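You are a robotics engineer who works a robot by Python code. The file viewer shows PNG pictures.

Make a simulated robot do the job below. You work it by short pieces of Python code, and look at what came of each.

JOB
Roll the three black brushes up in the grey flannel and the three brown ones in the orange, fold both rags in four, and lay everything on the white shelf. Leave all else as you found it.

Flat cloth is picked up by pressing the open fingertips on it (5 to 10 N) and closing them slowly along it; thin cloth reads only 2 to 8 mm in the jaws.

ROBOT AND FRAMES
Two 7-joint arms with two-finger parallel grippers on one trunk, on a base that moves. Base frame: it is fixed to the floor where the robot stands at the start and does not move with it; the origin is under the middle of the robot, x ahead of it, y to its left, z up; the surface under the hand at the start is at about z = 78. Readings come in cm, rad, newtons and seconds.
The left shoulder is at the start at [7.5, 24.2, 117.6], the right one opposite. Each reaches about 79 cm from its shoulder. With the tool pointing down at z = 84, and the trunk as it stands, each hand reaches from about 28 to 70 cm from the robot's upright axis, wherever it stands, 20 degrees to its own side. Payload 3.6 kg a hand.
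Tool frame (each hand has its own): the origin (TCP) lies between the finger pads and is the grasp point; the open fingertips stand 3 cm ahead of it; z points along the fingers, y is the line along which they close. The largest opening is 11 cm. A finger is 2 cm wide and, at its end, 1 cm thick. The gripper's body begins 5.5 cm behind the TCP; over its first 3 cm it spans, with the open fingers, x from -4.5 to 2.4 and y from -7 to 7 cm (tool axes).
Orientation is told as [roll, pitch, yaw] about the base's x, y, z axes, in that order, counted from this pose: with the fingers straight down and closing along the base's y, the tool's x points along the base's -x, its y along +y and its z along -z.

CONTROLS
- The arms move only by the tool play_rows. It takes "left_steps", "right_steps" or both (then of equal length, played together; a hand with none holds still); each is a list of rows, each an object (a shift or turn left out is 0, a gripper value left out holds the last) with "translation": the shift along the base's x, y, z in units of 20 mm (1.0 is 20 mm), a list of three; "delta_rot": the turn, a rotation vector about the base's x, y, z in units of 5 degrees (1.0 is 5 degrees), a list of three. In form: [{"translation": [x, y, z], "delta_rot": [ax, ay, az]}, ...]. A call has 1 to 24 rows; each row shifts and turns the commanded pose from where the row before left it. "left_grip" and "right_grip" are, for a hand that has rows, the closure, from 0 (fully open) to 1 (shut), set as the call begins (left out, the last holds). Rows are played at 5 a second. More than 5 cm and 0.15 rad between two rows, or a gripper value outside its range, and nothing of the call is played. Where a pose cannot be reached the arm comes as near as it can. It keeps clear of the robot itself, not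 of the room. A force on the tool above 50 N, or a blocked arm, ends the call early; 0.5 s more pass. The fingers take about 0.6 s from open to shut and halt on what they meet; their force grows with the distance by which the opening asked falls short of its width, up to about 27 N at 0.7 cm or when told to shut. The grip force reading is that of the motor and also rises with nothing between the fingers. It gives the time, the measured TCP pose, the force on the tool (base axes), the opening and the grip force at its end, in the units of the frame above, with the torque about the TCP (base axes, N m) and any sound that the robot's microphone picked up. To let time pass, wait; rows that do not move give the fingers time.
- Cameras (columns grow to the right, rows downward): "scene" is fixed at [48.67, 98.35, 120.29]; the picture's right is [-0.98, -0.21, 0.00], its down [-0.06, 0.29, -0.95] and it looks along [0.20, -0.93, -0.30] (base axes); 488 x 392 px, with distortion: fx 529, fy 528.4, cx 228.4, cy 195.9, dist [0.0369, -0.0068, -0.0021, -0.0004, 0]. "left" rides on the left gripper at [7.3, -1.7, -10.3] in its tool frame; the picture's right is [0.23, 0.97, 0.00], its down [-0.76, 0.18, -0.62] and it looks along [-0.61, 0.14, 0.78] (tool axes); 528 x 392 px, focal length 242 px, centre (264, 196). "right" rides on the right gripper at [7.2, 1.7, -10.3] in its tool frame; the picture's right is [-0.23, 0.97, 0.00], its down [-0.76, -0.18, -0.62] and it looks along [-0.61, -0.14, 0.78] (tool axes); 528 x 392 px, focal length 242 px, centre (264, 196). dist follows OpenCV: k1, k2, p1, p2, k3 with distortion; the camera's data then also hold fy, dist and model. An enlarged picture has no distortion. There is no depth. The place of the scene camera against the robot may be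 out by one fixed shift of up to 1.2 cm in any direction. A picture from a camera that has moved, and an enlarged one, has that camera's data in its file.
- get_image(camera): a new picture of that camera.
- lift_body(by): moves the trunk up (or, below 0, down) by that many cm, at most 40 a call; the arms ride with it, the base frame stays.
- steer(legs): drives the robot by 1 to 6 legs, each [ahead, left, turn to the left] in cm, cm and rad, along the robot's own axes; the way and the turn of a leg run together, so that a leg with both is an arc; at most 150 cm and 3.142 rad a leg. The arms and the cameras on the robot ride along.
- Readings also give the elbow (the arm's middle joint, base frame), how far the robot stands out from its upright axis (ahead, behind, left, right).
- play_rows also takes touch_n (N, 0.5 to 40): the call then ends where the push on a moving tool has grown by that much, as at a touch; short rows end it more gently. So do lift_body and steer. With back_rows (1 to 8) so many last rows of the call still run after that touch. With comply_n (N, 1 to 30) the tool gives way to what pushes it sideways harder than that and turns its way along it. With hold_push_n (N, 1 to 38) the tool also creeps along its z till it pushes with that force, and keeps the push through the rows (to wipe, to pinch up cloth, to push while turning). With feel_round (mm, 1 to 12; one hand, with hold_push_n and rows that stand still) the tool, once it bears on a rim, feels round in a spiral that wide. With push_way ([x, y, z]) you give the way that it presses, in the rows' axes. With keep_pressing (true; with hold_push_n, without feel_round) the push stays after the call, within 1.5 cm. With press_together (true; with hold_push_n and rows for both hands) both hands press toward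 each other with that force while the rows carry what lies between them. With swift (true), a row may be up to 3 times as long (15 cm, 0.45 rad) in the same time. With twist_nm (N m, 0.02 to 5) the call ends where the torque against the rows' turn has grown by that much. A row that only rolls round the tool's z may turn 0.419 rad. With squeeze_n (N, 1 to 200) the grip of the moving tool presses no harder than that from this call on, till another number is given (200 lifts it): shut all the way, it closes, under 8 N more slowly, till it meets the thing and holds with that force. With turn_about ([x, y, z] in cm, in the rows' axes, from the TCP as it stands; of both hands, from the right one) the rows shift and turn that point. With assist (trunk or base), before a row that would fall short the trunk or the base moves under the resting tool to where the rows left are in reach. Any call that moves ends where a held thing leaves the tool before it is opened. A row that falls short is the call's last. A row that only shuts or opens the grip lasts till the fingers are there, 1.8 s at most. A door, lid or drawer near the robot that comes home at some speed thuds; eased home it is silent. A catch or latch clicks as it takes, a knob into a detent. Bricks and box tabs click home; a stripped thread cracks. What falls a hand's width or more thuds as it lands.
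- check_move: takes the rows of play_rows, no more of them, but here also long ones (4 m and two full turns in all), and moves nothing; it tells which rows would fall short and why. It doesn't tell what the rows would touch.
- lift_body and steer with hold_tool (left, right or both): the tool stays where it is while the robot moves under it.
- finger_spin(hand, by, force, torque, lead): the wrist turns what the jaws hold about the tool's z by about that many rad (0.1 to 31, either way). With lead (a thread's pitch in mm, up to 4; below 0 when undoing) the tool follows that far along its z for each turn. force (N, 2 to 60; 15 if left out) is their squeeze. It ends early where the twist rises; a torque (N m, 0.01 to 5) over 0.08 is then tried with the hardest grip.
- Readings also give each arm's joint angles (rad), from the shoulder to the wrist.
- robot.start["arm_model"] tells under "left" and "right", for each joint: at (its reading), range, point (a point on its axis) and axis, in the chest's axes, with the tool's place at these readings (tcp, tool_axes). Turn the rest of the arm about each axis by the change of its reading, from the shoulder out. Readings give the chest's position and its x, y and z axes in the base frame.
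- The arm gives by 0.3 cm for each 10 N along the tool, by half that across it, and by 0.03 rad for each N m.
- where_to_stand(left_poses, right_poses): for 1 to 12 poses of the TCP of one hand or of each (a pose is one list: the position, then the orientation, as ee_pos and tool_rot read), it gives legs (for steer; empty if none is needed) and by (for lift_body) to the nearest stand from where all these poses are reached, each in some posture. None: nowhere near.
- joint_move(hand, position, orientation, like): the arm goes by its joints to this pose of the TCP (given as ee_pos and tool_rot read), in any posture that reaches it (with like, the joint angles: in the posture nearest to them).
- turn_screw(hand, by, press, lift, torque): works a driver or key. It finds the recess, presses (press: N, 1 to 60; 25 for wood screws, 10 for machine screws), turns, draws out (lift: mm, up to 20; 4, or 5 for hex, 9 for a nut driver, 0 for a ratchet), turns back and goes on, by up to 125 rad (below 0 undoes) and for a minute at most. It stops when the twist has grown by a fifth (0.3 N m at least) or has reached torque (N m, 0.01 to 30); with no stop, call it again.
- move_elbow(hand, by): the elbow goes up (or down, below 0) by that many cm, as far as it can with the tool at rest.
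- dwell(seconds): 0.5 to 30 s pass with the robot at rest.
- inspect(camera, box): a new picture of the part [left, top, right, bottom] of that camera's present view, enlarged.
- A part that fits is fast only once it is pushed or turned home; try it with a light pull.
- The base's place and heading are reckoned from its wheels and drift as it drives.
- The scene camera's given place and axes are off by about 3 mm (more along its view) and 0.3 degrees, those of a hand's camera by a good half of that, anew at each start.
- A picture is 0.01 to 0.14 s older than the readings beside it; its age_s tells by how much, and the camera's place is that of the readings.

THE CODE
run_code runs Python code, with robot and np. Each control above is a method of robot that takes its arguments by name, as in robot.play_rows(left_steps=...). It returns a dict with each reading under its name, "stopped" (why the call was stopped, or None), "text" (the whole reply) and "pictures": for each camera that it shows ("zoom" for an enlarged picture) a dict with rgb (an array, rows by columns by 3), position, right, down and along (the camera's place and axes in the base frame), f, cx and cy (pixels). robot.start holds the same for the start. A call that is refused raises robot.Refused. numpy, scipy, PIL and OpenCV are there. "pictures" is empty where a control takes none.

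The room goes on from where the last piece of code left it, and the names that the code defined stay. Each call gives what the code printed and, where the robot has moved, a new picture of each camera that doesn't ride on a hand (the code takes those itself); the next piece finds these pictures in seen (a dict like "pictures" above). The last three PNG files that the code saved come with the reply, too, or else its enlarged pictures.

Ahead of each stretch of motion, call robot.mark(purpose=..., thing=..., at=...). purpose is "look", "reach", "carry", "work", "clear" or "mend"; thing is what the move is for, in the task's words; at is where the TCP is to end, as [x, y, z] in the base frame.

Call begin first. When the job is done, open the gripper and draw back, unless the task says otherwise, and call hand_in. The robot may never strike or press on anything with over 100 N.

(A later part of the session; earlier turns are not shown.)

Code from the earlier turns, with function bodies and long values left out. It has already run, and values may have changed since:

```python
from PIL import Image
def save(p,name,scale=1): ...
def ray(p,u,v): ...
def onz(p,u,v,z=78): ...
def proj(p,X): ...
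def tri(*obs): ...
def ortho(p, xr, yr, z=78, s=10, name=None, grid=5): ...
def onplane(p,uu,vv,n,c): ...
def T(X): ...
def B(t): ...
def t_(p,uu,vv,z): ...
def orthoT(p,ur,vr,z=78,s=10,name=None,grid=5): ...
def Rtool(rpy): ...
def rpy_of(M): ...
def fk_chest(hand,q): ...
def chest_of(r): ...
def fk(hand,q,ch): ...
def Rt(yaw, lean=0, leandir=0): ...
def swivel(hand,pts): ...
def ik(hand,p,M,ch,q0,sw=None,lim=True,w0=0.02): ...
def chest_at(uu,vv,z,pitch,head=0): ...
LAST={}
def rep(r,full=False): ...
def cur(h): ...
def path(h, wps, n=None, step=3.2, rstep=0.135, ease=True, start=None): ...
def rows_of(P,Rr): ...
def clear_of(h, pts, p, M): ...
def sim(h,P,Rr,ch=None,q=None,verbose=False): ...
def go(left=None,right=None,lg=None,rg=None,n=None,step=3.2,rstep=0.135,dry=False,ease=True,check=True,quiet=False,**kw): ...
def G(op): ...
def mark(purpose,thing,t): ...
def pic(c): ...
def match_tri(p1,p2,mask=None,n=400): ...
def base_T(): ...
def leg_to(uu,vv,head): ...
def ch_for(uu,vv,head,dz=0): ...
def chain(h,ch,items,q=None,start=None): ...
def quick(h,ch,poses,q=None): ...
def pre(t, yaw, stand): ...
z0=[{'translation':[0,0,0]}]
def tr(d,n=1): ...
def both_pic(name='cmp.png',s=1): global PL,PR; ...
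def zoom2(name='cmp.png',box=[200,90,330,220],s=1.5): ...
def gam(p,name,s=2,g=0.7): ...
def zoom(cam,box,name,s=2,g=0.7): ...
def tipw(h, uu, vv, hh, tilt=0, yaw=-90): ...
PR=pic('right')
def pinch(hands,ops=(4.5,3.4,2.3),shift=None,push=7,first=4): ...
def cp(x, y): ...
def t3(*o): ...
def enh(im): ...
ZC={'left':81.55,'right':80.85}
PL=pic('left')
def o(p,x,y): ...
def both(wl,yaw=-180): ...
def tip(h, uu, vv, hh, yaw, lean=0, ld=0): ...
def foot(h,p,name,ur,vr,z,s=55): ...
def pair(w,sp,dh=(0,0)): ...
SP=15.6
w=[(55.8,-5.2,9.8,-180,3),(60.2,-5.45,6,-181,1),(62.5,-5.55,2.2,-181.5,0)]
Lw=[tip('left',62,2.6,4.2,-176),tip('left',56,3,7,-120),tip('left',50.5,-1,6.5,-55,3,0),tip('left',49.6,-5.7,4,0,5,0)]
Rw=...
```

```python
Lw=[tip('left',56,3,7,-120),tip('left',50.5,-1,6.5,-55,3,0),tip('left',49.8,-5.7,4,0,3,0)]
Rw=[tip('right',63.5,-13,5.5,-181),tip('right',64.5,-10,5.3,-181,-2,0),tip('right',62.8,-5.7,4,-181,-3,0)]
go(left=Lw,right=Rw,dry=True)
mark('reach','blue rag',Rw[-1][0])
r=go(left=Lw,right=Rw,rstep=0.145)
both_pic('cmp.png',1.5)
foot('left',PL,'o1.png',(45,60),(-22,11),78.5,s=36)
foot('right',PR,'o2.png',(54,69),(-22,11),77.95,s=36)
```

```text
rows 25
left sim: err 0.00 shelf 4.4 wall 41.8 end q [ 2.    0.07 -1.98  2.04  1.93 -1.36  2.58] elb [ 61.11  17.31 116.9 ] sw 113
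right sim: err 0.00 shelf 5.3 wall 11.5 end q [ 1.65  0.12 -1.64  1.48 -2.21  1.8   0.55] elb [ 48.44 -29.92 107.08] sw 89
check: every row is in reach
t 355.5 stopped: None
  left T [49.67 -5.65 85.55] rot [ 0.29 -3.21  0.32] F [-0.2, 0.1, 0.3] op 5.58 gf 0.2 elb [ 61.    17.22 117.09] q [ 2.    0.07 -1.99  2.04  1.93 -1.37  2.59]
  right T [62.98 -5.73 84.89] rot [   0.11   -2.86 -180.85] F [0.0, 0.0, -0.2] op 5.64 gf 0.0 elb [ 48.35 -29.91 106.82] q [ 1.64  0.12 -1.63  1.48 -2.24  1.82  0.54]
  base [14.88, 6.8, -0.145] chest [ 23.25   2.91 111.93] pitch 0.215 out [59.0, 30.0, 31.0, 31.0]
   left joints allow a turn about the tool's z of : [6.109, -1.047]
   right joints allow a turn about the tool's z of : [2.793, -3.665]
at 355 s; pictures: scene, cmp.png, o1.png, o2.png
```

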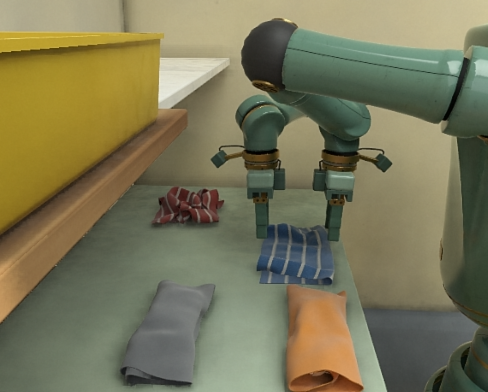

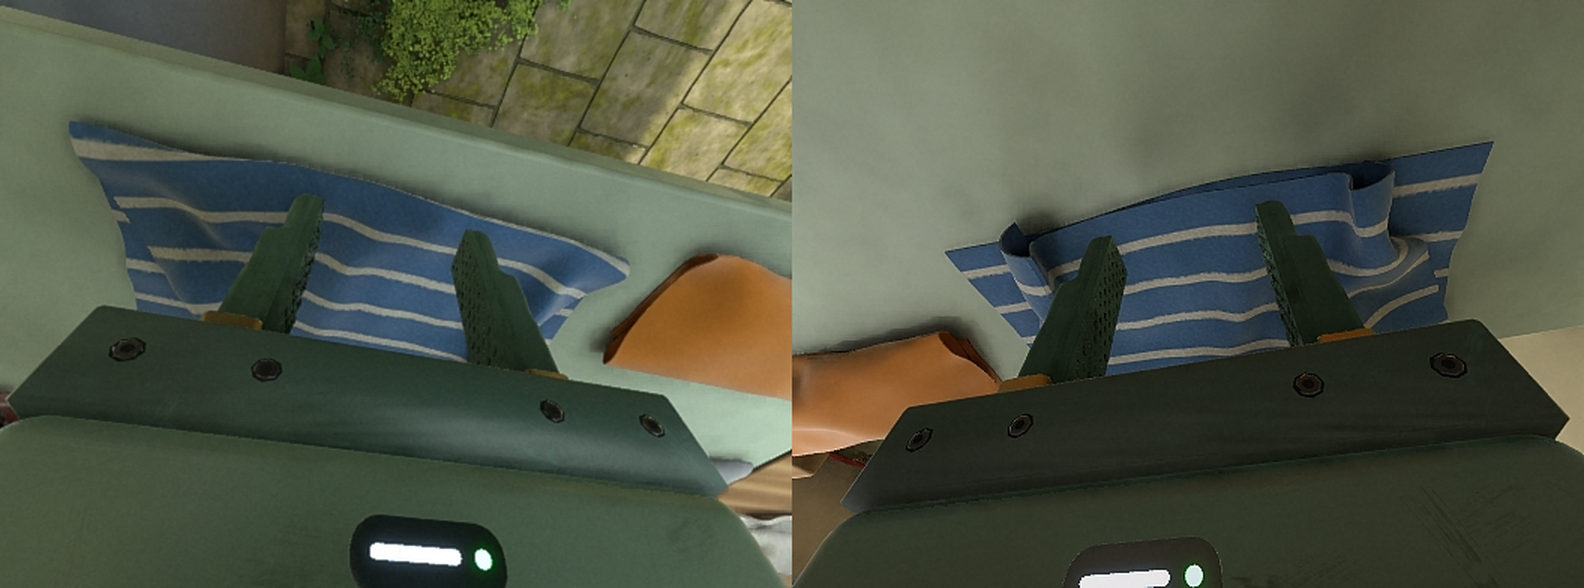

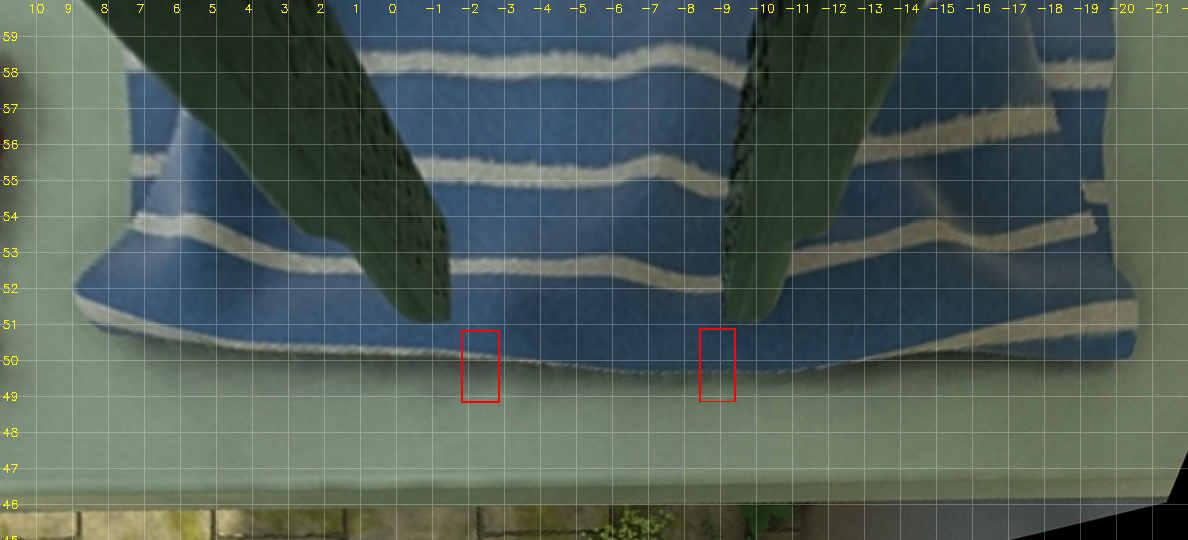

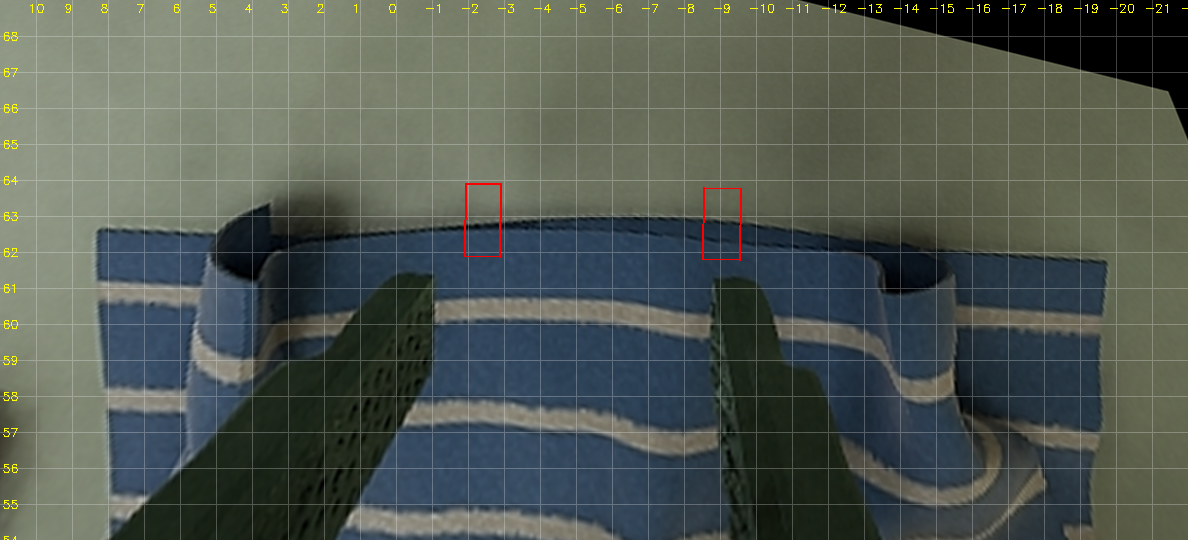

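```python
Lw=[tip('left',50.4,-6.0,1.6,0,3,0),tip('left',50.65,-6.05,0.45,0,3,0)]
Rw=[tip('right',62.1,-5.7,1.6,-180,-3,0),tip('right',61.75,-5.7,0.45,-180,-3,0)]
go(left=Lw,right=Rw,dry=True)
r=go(left=Lw,right=Rw,n=4,lg=G(6.2),rg=G(6.2),quiet=True)
if r is not None:
    r=pinch(['left','right'],ops=(5.2,4.1,3.0))
    both_pic('cmp.png',1.5)
    zoom2('z2.png',box=[190,90,340,220])
    ZS=zoom('scene',[230,190,360,300],'zs.png')
```

```text
rows 3
left sim: err 0.00 shelf 5.7 wall 41.5 end q [ 1.91  0.06 -2.03  1.97  1.84 -1.34  2.56] elb [ 61.34  16.87 114.09] sw 112
right sim: err 0.00 shelf 7.1 wall 18.4 end q [ 1.57  0.13 -1.66  1.49 -2.28  1.76  0.57] elb [ 47.89 -30.07 104.57] sw 87
check: every row is in reach
pressed [('left', 81.42, [-0.5, 0.1, 7.5]), ('right', 80.85, [0.8, -0.9, 8.0])]
t 361.5 stopped: None
  left T [50.53 -6.05 81.42] rot [-0.06 -3.09 -0.2 ] F [0.6, 0.7, 6.7] op 2.96 gf 0.3 elb [ 61.38  16.8  113.81] q [ 1.9   0.06 -2.04  1.96  1.82 -1.33  2.55]
  right T [61.88 -5.67 80.85] rot [  -0.29   -3.32 -180.16] F [0.2, 0.4, 7.7] op 2.82 gf 0.8 elb [ 47.85 -30.06 104.41] q [ 1.56  0.13 -1.66  1.48 -2.27  1.75  0.57]
  base [14.88, 6.8, -0.145] chest [ 23.17   2.94 111.94] pitch 0.214 out [58.0, 30.0, 31.0, 31.0]
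   left_mean force : [0.69, 0.68, 6.7]
   right_mean force : [-1.36, -0.37, 7.35]
   left joints allow a turn about the tool's z of : [5.76, -0.524]
   right joints allow a turn about the tool's z of : [2.793, -3.665]
at 361 s; pictures: scene, cmp.png, z2.png, zs.png
```

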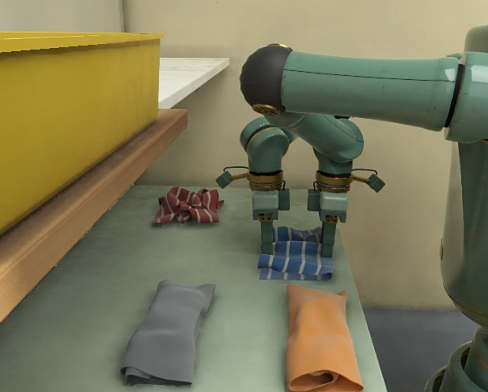

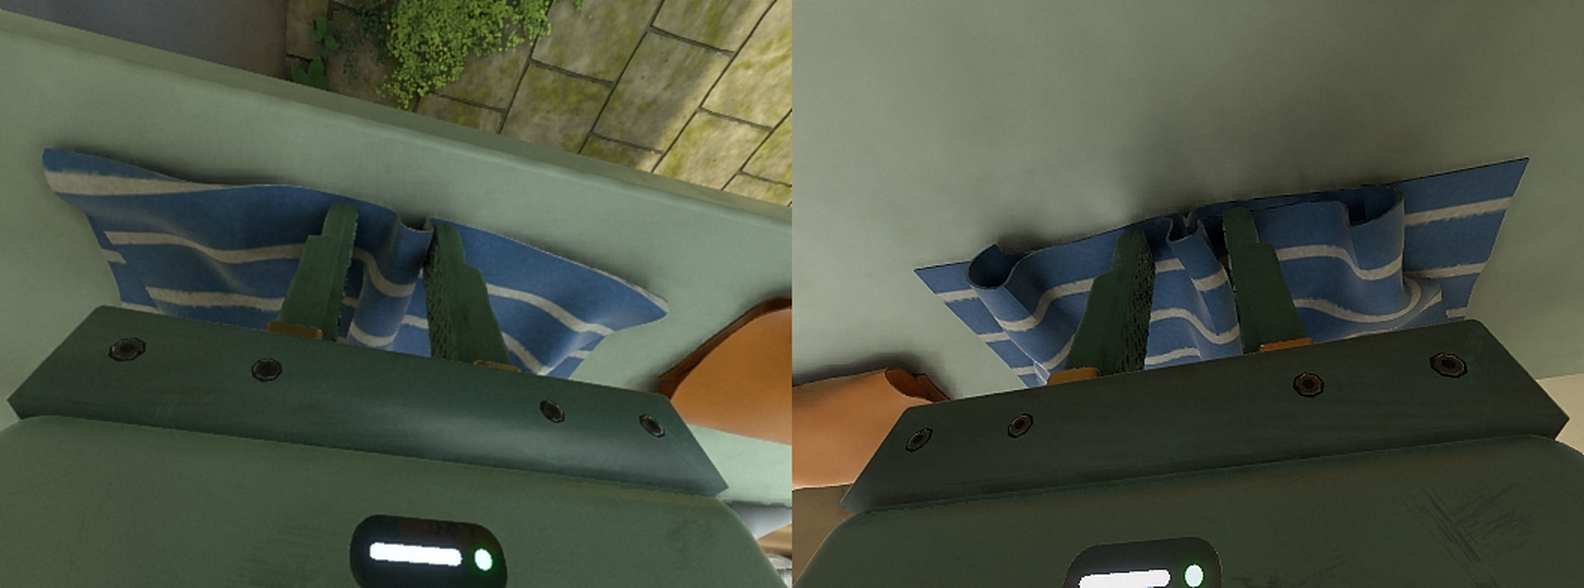

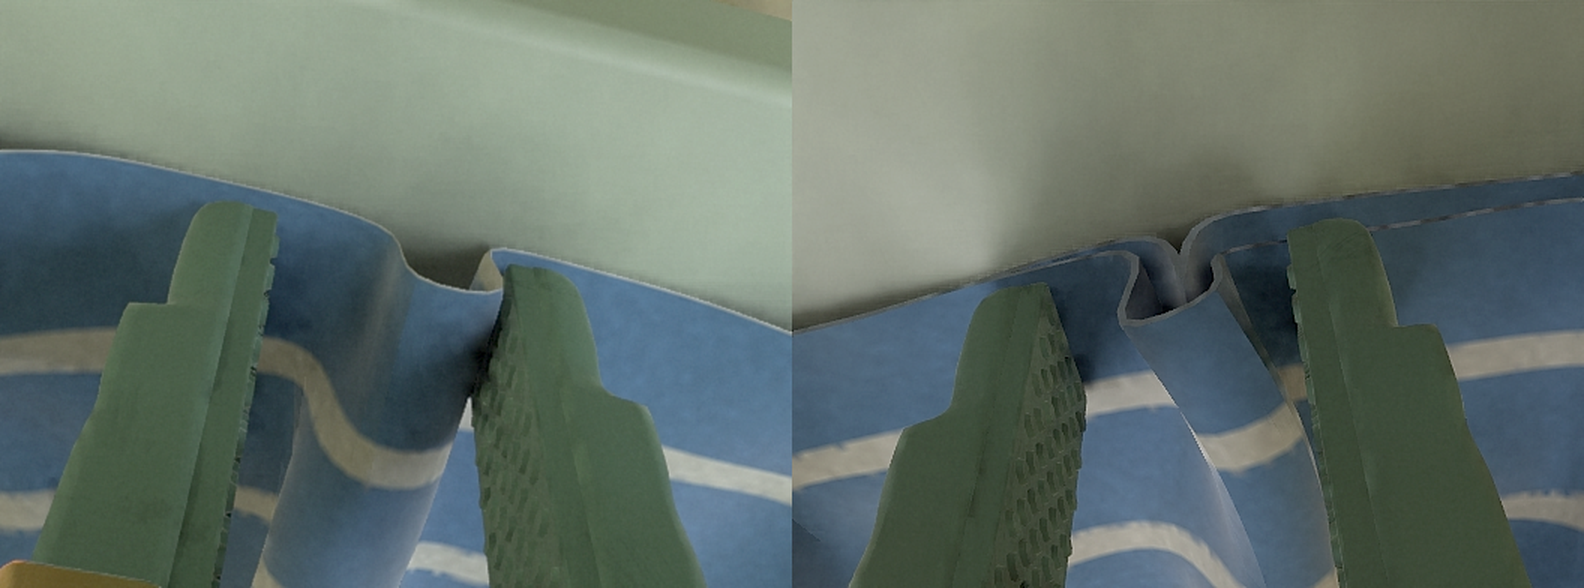

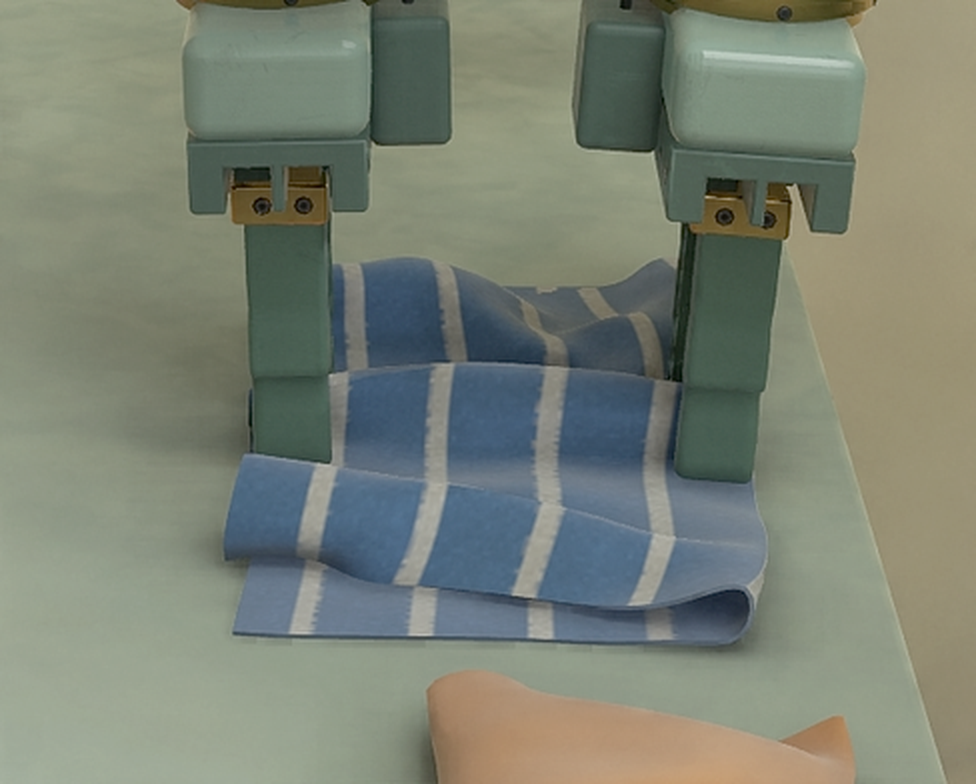

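```python
r=pinch(['left','right'],ops=(1.9,1.25,0),first=0)
zoom2('z2.png',box=[190,90,340,220])
def pairG(w,sp,splay=3):
    # hands back to back; yaw = left hand's yaw; lean: fingers lean toward table direction ld
    Lw=[];Rw=[]
    for cu,cv,hh,yaw,lean,ld in w:
        a=np.radians(yaw);ax=np.array([np.cos(a),np.sin(a)])   # from left hand to right hand
        Rl=Rt(0,lean,ld)@Rt(0).T
        for h,s,out in (('left',-1,Lw),('right',1,Rw)):
            M=Rl@Rt(yaw if s<0 else yaw-180,-s*splay,yaw);zt=T(M[:,2]);c=np.array([cu,cv])+s*ax*sp/2
            out.append((np.array([c[0],c[1],ZC[h]-3+hh])-3*zt,M))
    return dict(left=Lw,right=Rw)
SG=11.1
w1=[(56.2,-5.85,6,-2,0,0),(56.5,-5.5,13,-20,0,0),(58,-4,16.5,-60,8,0),(62,-1,17,-90,25,0)]
w2=[(72,2,16,-90,45,0),(83,2.5,14.5,-90,52,0),(79,2.5,10,-90,50,0),(73,2.5,4,-90,45,0),(70,2.5,1.2,-90,40,0)]
go(**pairG(w1,SG),dry=True)
go(**pairG(w1+w2,SG),dry=True)
```

```text
t 369.1 stopped: None
  left T [50.6  -6.09 81.53] rot [-0.29 -2.86 -0.2 ] F [1.5, -0.5, 6.0] op 0.41 gf 7.4 elb [ 61.39  16.88 113.79] q [ 1.9   0.06 -2.04  1.96  1.82 -1.32  2.55]
  right T [61.8  -5.62 80.87] rot [  -0.29   -3.21 -180.16] F [-1.5, -1.2, 5.4] op 0.99 gf 26.9 elb [ 47.83 -30.06 104.4 ] q [ 1.57  0.13 -1.66  1.49 -2.27  1.75  0.57]
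  base [14.88, 6.8, -0.145] chest [ 23.18   2.92 111.94] pitch 0.214 out [58.0, 30.0, 31.0, 31.0]
   left_mean force : [1.35, -0.44, 4.6]
   right_mean force : [-1.36, -0.96, 5.17]
   left joints allow a turn about the tool's z of : [5.76, -0.524]
   right joints allow a turn about the tool's z of : [2.793, -3.665]
rows 15
left sim: err 0.00 shelf 5.7 wall 41.4 end q [ 2.05  0.59 -1.69  2.31  1.95 -1.91  1.02] elb [ 60.95  33.3  118.43] sw 100
right sim: err 0.00 shelf 4.6 wall 12.4 end q [ 1.63  0.29 -1.31  2.03 -2.75  2.1   2.21] elb [ 46.37 -35.02 107.62] sw 76
check: every row is in reach
rows 28
left sim: err 0.00 shelf 3.8 wall 41.4 end q [ 1.58  0.7  -1.89  2.17  1.03 -1.77  0.92] elb [ 60.11  36.47 105.34] sw 96
right sim: err 0.00 shelf 4.4 wall 12.4 end q [ 1.74  0.09 -2.03  1.72 -2.84  1.27  2.98] elb [ 48.77 -29.14 108.75] sw 107
check: every row is in reach
at 369 s; pictures: scene, z2.png
```

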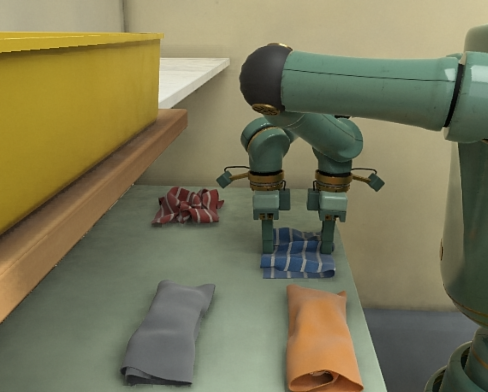

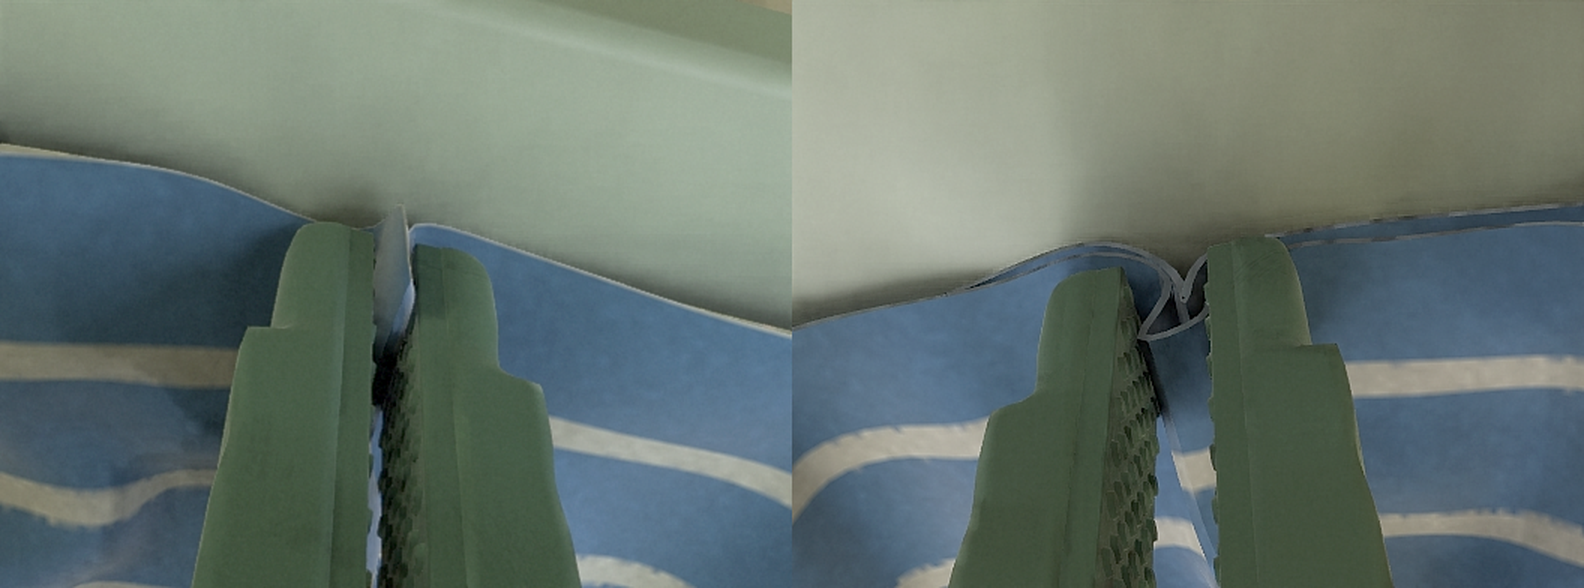

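```python
zoom('right',[235,125,295,185],'z.png',g=0.55)
zoom('scene',[245,225,295,275],'zs.png')
r=robot.get_image(camera='right');print(r['text'][:600])
```

```text
taken
at 369 s; pictures: z.png, zs.png
```

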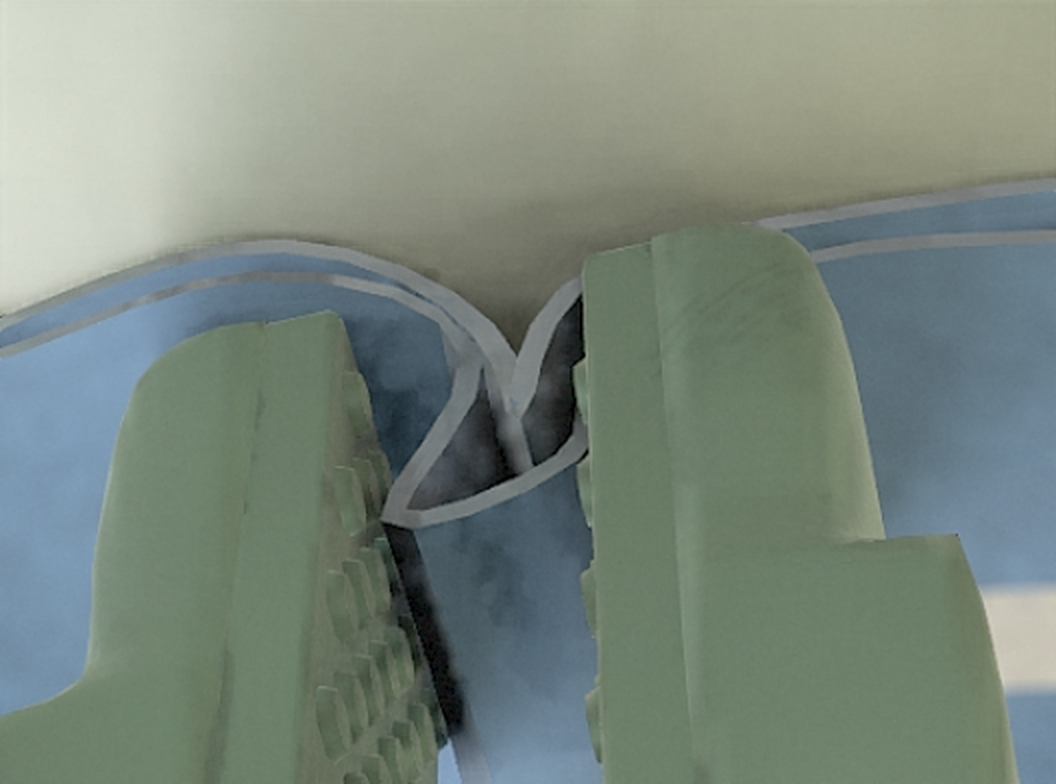

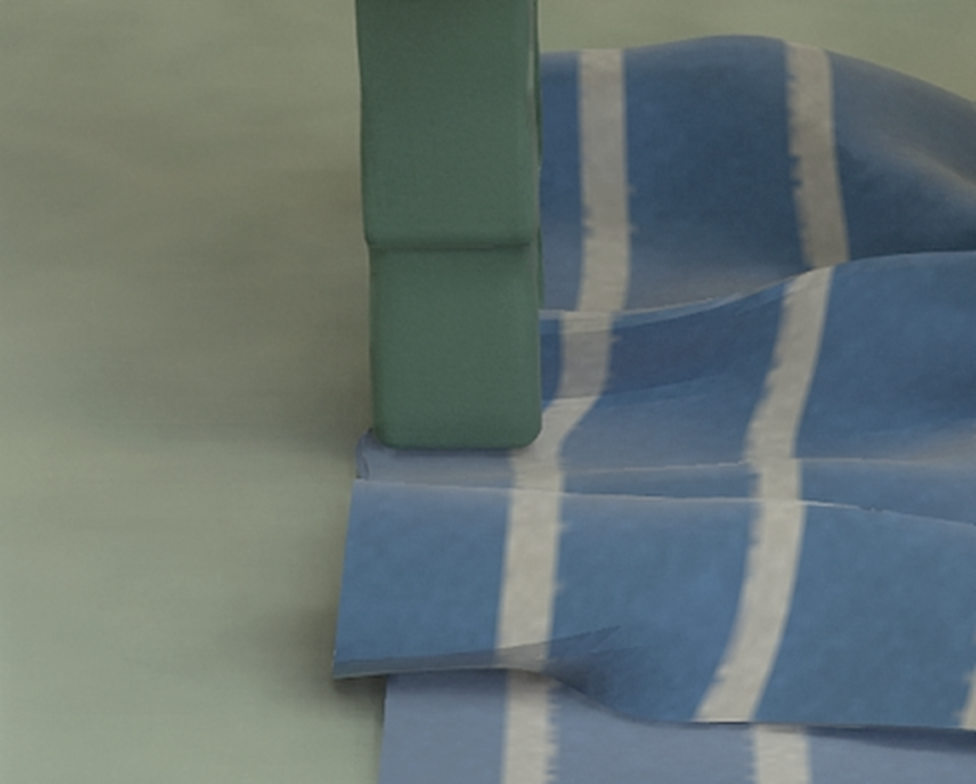

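```python
mark('mend','blue rag',[61.8,-5.3,80.9])
r=robot.play_rows(right_steps=tr([0,0,0.45])+z0);LAST['r']=r
r=robot.play_rows(right_steps=tr([-0.1,0.35,0])+tr([0,0,-0.2])+z0,right_grip=G(3.5));LAST['r']=r
zoom('right',[215,105,315,205],'z0.png',g=0.55)
r=pinch(['right'],ops=(2.4,1.3,0),first=3)
zoom('right',[235,125,295,185],'z.png',g=0.55)
```

```text
pressed [('right', 80.83, [0.0, -0.5, 7.7])]
t 378.6 stopped: None
  left T [50.57 -6.08 81.54] rot [-0.29 -2.86 -0.08] F [0.8, -0.9, 5.5] op 0.41 gf 6.8 elb [ 61.39  16.88 113.79] q [ 1.9   0.06 -2.04  1.97  1.82 -1.32  2.55]
  right T [61.77 -5.36 80.88] rot [  -0.29   -3.38 -180.16] F [-1.5, -0.5, 5.2] op 0.48 gf 7.2 elb [ 47.86 -29.86 104.39] q [ 1.57  0.12 -1.66  1.48 -2.27  1.75  0.57]
  base [14.88, 6.8, -0.145] chest [ 23.16   2.93 111.94] pitch 0.214 out [58.0, 30.0, 31.0, 31.0]
   left_mean force : [0.78, -0.86, 5.62]
   right_mean force : [-1.39, -0.65, 5.23]
   right joints allow a turn about the tool's z of : [2.793, -3.665]
at 379 s; pictures: scene, z0.png, z.png
```

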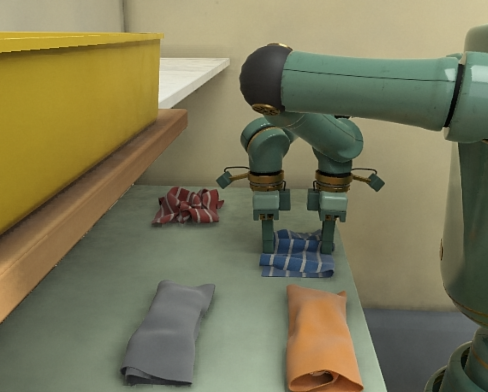

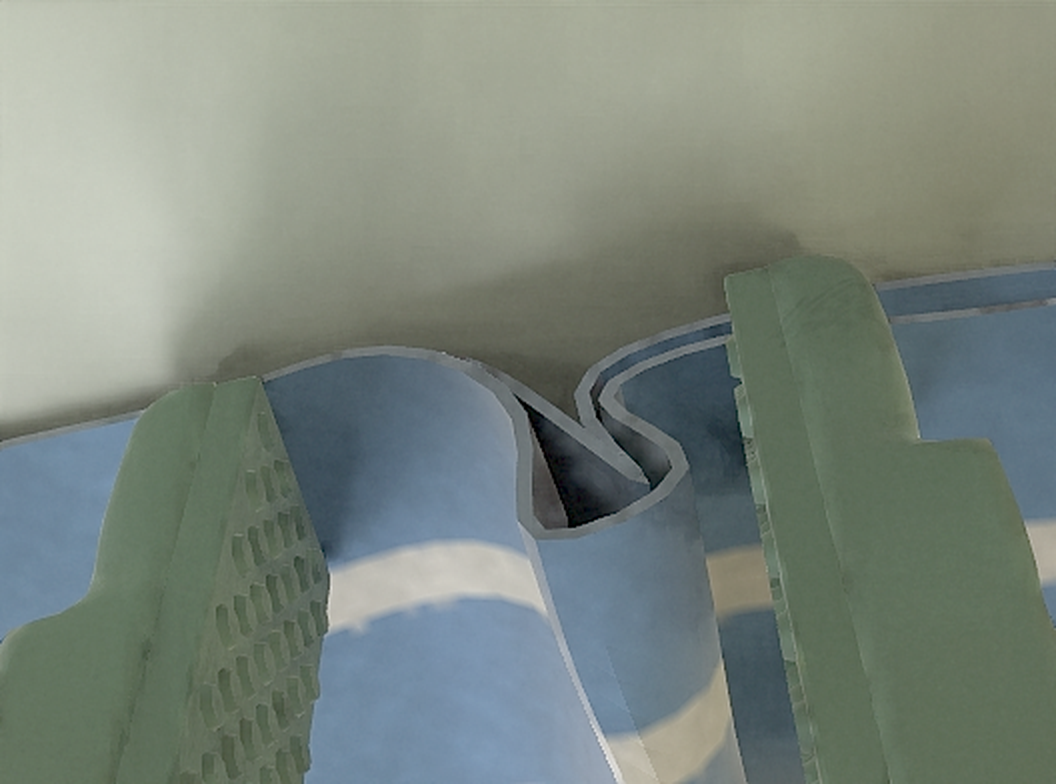

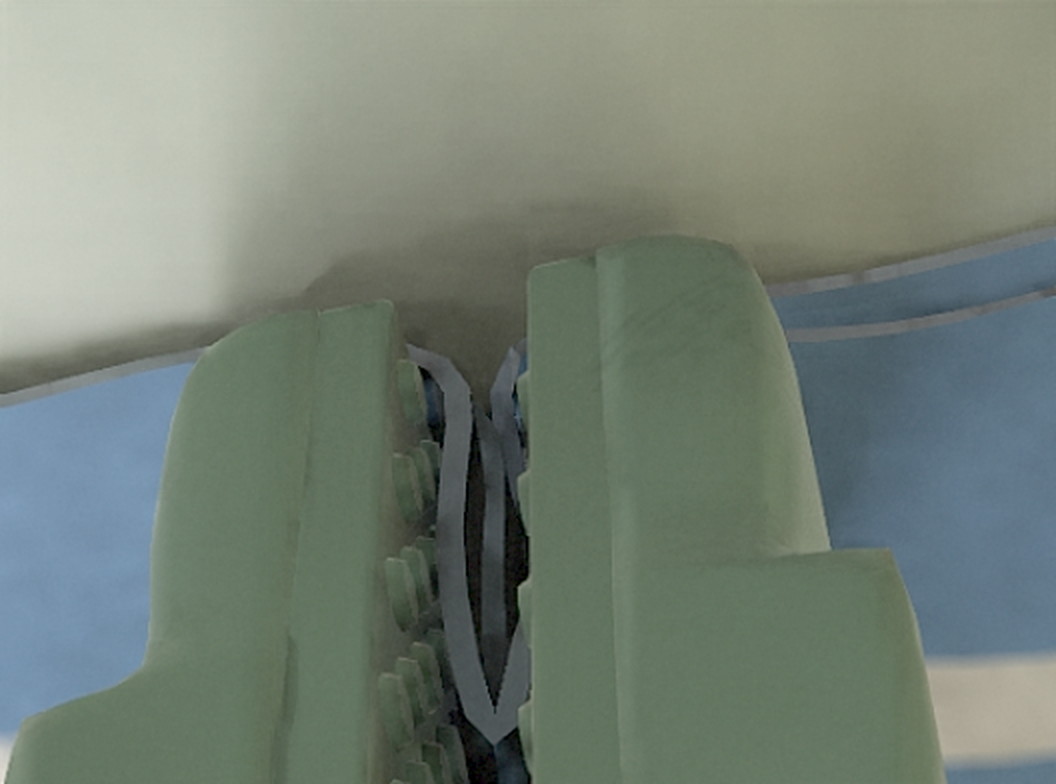

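```python
SG=11.2
w1=[(56.2,-5.7,6,1,0,0),(56.5,-5.5,12.5,-15,0,0),(58,-4,15.5,-58,6,0),(62,-1,16,-90,20,0)]
go(**pairG(w1,SG),dry=True)
mark('work','blue rag',pairG(w1,SG)['right'][-1][0])
r=go(**pairG(w1,SG),step=2.4,lg=1,rg=1)
both_pic('cmp.png',1.5)
ZS=zoom('scene',[200,150,340,290],'zs.png')
```

```text
rows 16
left sim: err 0.00 shelf 5.7 wall 41.5 end q [ 2.01  0.61 -1.66  2.26  1.99 -1.88  0.94] elb [ 61.05  33.88 117.2 ] sw 98
right sim: err 0.00 shelf 4.8 wall 12.8 end q [ 1.63  0.28 -1.31  1.96 -2.68  2.1   2.17] elb [ 46.5  -34.65 107.39] sw 76
check: every row is in reach
t 382.6 stopped: None
  left T [61.05  4.79 97.19] rot [ 20.28  -2.64 -91.36] F [-0.2, 0.0, 0.0] op 0.37 gf 6.1 elb [ 61.05  33.84 117.41] q [ 2.01  0.61 -1.68  2.27  1.98 -1.88  0.94]
  right T [60.99 -6.7  96.45] rot [-20.    -2.81  91.53] F [-0.4, -0.4, 0.0] op 0.48 gf 6.2 elb [ 46.56 -35.03 109.02] q [ 1.69  0.3  -1.38  1.97 -2.59  2.    2.24]
  base [14.88, 6.8, -0.145] chest [ 23.21   2.95 111.98] pitch 0.215 out [51.0, 30.0, 46.0, 36.0]
   left joints allow a turn about the tool's z of : [4.363, -2.269]
   right joints allow a turn about the tool's z of : [0.873, -5.76]
at 383 s; pictures: scene, cmp.png, zs.png
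```

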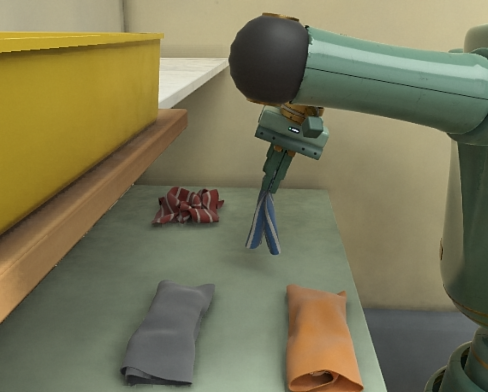

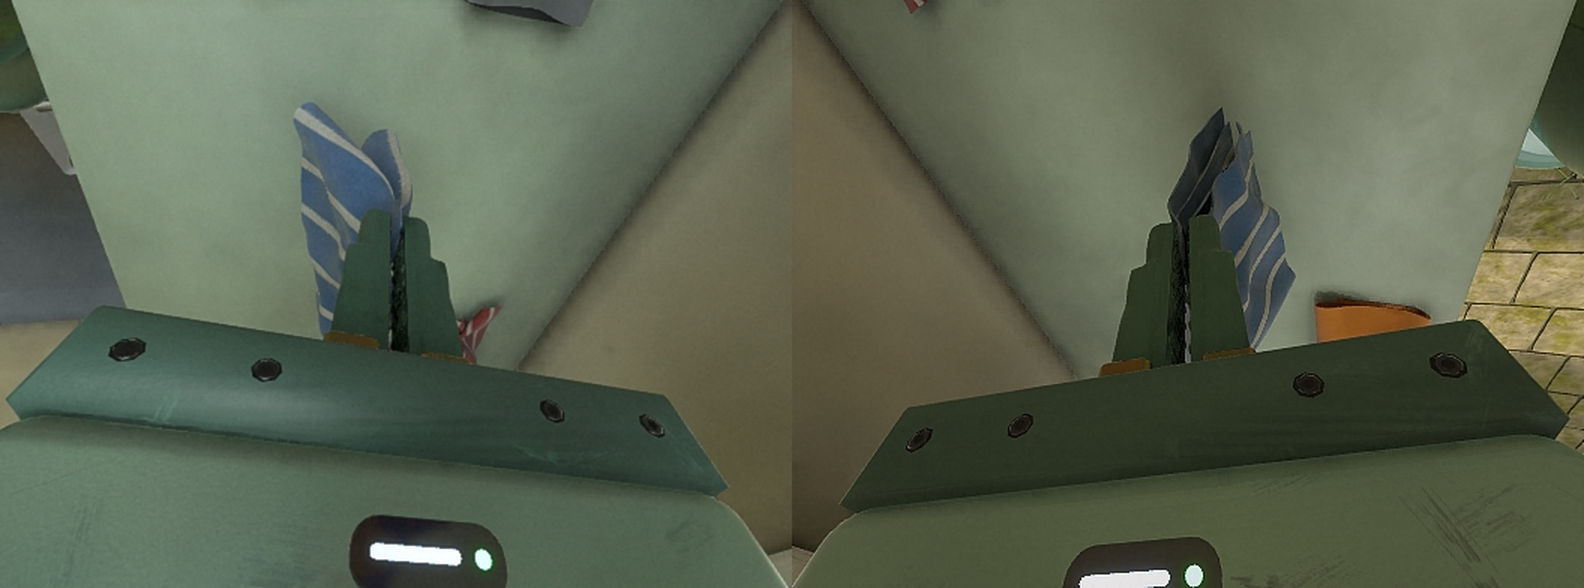

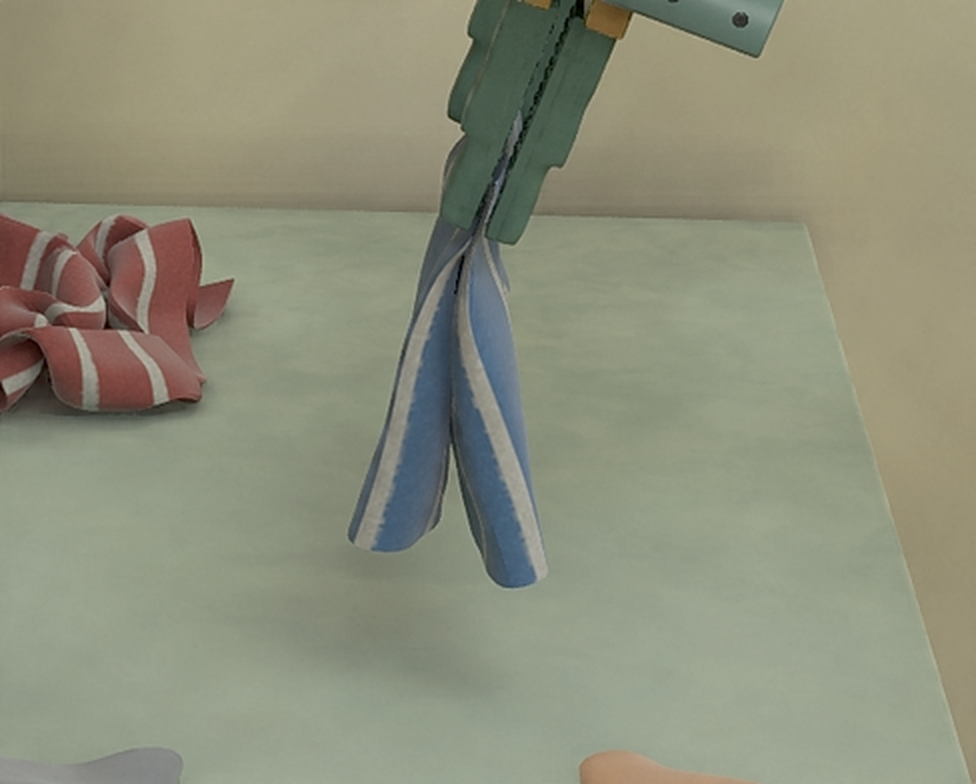

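```python
w2=[(72,1.5,14.8,-90,40,0),(82,2.5,13,-90,46,0),(81.5,2.5,10.8,-90,46,0),(77.5,2.5,6.6,-90,44,0),(73.5,2.5,2.8,-90,41,0),(71.3,2.5,1.35,-90,38,0)]
go(**pairG(w2,SG),dry=2,step=2.4)
```

```text
rows 16
[61.05  4.79 97.19] [ 2.01  0.61 -1.67  2.27  1.97 -1.87  0.94] elb [ 61.1   33.85 117.3 ] sw 98 e 0.00 shelf 6.6 wall 55.8
[62.16  5.18 97.02] [ 2.    0.63 -1.68  2.27  1.92 -1.88  0.93] elb [ 61.03  34.34 116.93] sw 98 e 0.00 shelf 6.0 wall 56.2
[64.39  5.9  96.65] [ 1.97  0.66 -1.7   2.27  1.81 -1.9   0.91] elb [ 60.9   35.23 116.08] sw 98 e 0.00 shelf 6.1 wall 56.9
[66.63  6.53 96.27] [ 1.94  0.69 -1.71  2.26  1.69 -1.9   0.88] elb [ 60.78  36.   115.12] sw 97 e 0.00 shelf 6.2 wall 57.5
[68.88  7.04 95.87] [ 1.9   0.71 -1.72  2.24  1.55 -1.9   0.85] elb [ 60.66  36.62 114.12] sw 97 e 0.00 shelf 5.9 wall 58.0
[71.25  7.43 95.46] [ 1.87  0.73 -1.72  2.2   1.44 -1.86  0.79] elb [ 60.53  37.13 113.22] sw 96 e 0.00 shelf 5.3 wall 58.4
[74.19  7.77 95.13] [ 1.84  0.74 -1.72  2.11  1.36 -1.78  0.68] elb [ 60.41  37.5  112.52] sw 95 e 0.00 shelf 5.0 wall 58.8
[77.11  8.04 94.76] [ 1.82  0.74 -1.71  2.02  1.29 -1.7   0.58] elb [ 60.4   37.55 111.93] sw 95 e 0.00 shelf 4.3 wall 59.0
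[79.23  8.21 94.24] [ 1.79  0.74 -1.71  1.95  1.23 -1.64  0.52] elb [ 60.46  37.41 111.39] sw 95 e 0.00 shelf 3.5 wall 59.2
[79.81  8.26 93.32] [ 1.77  0.73 -1.72  1.94  1.17 -1.61  0.52] elb [ 60.49  37.31 110.77] sw 95 e 0.00 shelf 3.8 wall 59.3
[79.12  8.26 90.94] [ 1.73  0.73 -1.74  1.94  1.11 -1.6   0.55] elb [ 60.46  37.24 109.59] sw 95 e 0.00 shelf 5.6 wall 59.3
[77.59  8.26 89.2 ] [ 1.7   0.73 -1.76  1.98  1.09 -1.62  0.6 ] elb [ 60.38  37.28 108.77] sw 95 e 0.00 shelf 6.9 wall 59.3
[75.71  8.26 87.58] [ 1.66  0.73 -1.78  2.03  1.07 -1.65  0.67] elb [ 60.27  37.32 107.94] sw 95 e 0.00 shelf 7.1 wall 59.3
[74.04  8.26 85.9 ] [ 1.63  0.73 -1.79  2.06  1.05 -1.67  0.71] elb [ 60.18  37.25 107.09] sw 95 e 0.00 shelf 7.5 wall 59.3
[72.34  8.26 84.27] [ 1.6   0.72 -1.81  2.08  1.04 -1.69  0.76] elb [ 60.07  37.14 106.22] sw 95 e 0.00 shelf 7.9 wall 59.3
[70.47  8.26 82.87] [ 1.57  0.72 -1.83  2.11  1.05 -1.71  0.8 ] elb [ 59.98  37.03 105.52] sw 95 e 0.00 shelf 8.2 wall 59.3
[69.46  8.26 82.26] [ 1.56  0.71 -1.83  2.13  1.06 -1.72  0.82] elb [ 59.93  36.98 105.24] sw 94 e 0.00 shelf 8.4 wall 59.3
left sim: err 0.00 shelf 3.5 wall 55.8 end q [ 1.56  0.71 -1.83  2.13  1.06 -1.72  0.82] elb [ 59.93  36.98 105.24] sw 94
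[60.99 -6.7  96.45] [ 1.68  0.3  -1.38  1.96 -2.59  2.    2.24] elb [ 46.52 -35.06 108.99] sw 80 e 0.00 shelf 9.6 wall 13.4
[62.11 -6.32 96.29] [ 1.68  0.28 -1.39  1.94 -2.63  1.97  2.25] elb [ 46.7  -34.67 108.8 ] sw 80 e 0.00 shelf 9.0 wall 13.8
[64.34 -5.61 95.94] [ 1.67  0.26 -1.41  1.9  -2.71  1.91  2.27] elb [ 47.01 -33.91 108.31] sw 80 e 0.00 shelf 8.0 wall 14.6
[66.59 -4.99 95.56] [ 1.65  0.23 -1.43  1.86 -2.79  1.85  2.29] elb [ 47.26 -33.18 107.68] sw 80 e 0.00 shelf 7.1 wall 15.3
[68.85 -4.48 95.17] [ 1.63  0.21 -1.45  1.81 -2.86  1.77  2.32] elb [ 47.45 -32.5  107.07] sw 80 e 0.00 shelf 6.5 wall 16.0
[71.21 -4.09 94.77] [ 1.65  0.19 -1.5   1.74 -2.86  1.66  2.37] elb [ 47.8  -31.78 107.54] sw 82 e 0.00 shelf 6.0 wall 16.7
[74.16 -3.75 94.43] [ 1.63  0.14 -1.49  1.61 -2.86  1.58  2.34] elb [ 48.19 -30.43 106.98] sw 81 e 0.00 shelf 5.7 wall 18.1
[77.08 -3.48 94.07] [ 1.61  0.09 -1.47  1.48 -2.86  1.5   2.31] elb [ 48.56 -28.9  106.44] sw 80 e 0.00 shelf 4.8 wall 19.6
[79.22 -3.3  93.55] [ 1.59  0.05 -1.46  1.37 -2.86  1.42  2.29] elb [ 48.76 -27.65 105.89] sw 79 e 0.00 shelf 3.8 wall 20.8
[79.81 -3.26 92.63] [ 1.59  0.04 -1.49  1.34 -2.86  1.37  2.33] elb [ 48.78 -27.4  105.68] sw 80 e 0.00 shelf 4.2 wall 21.1
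[79.12 -3.26 90.25] [ 1.58  0.05 -1.56  1.36 -2.86  1.33  2.41] elb [ 48.62 -27.69 105.22] sw 83 e 0.00 shelf 6.2 wall 20.8
[77.6  -3.26 88.51] [ 1.59  0.07 -1.62  1.42 -2.86  1.32  2.48] elb [ 48.46 -28.34 105.21] sw 86 e 0.00 shelf 8.2 wall 20.2
[75.72 -3.26 86.89] [ 1.61  0.09 -1.7   1.49 -2.86  1.32  2.57] elb [ 48.36 -29.   105.57] sw 90 e 0.00 shelf 10.4 wall 19.5
[74.05 -3.26 85.21] [ 1.61  0.11 -1.76  1.54 -2.86  1.31  2.64] elb [ 48.28 -29.36 105.63] sw 92 e 0.00 shelf 12.4 wall 19.1
[72.34 -3.26 83.57] [ 1.62  0.11 -1.82  1.58 -2.86  1.31  2.71] elb [ 48.22 -29.59 105.71] sw 95 e 0.00 shelf 14.3 wall 18.9
[70.47 -3.26 82.17] [ 1.61  0.12 -1.84  1.63 -2.86  1.33  2.73] elb [ 48.04 -29.91 105.3 ] sw 95 e 0.00 shelf 15.9 wall 18.6
[69.46 -3.26 81.56] [ 1.6   0.13 -1.85  1.65 -2.86  1.34  2.74] elb [ 47.95 -30.09 105.12] sw 95 e 0.00 shelf 16.6 wall 18.4
right sim: err 0.00 shelf 3.8 wall 13.4 end q [ 1.6   0.13 -1.85  1.65 -2.86  1.34  2.74] elb [ 47.95 -30.09 105.12] sw 95
check: every row is in reach
at 384 s; pictures: scene
```

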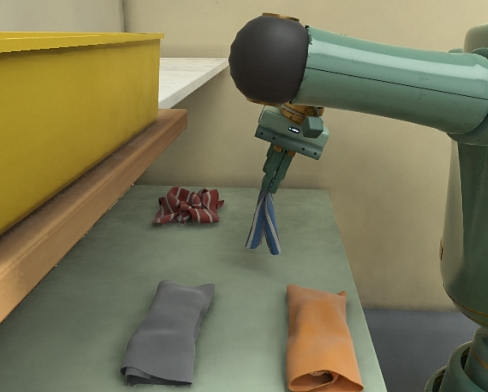

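```python
mark('carry','blue rag',pairG(w2,SG)['right'][-1][0])
r=go(**pairG(w2,SG),step=2.1)
both_pic('cmp.png',1.5)
ZS=zoom('scene',[130,190,270,300],'zs.png')
```

```text
t 387.7 stopped: None
  left T [69.35  8.29 82.21] rot [ 37.99  -2.69 -91.7 ] F [0.4, -0.1, 0.3] op 0.37 gf 5.6 elb [ 59.75  37.31 104.48] q [ 1.53  0.72 -1.79  2.14  1.06 -1.74  0.81]
  right T [69.41 -3.27 81.58] rot [-37.82  -2.52  91.42] F [-0.8, -0.2, 0.4] op 0.48 gf 6.4 elb [ 48.02 -30.09 105.29] q [ 1.61  0.13 -1.85  1.65 -2.85  1.35  2.75]
  base [14.88, 6.8, -0.145] chest [ 23.27   2.92 111.88] pitch 0.216 out [57.0, 30.0, 50.0, 31.0]
   left joints allow a turn about the tool's z of : [4.189, -3.491]
   right joints allow a turn about the tool's z of : [0.175, -6.283]
at 388 s; pictures: scene, cmp.png, zs.png
```

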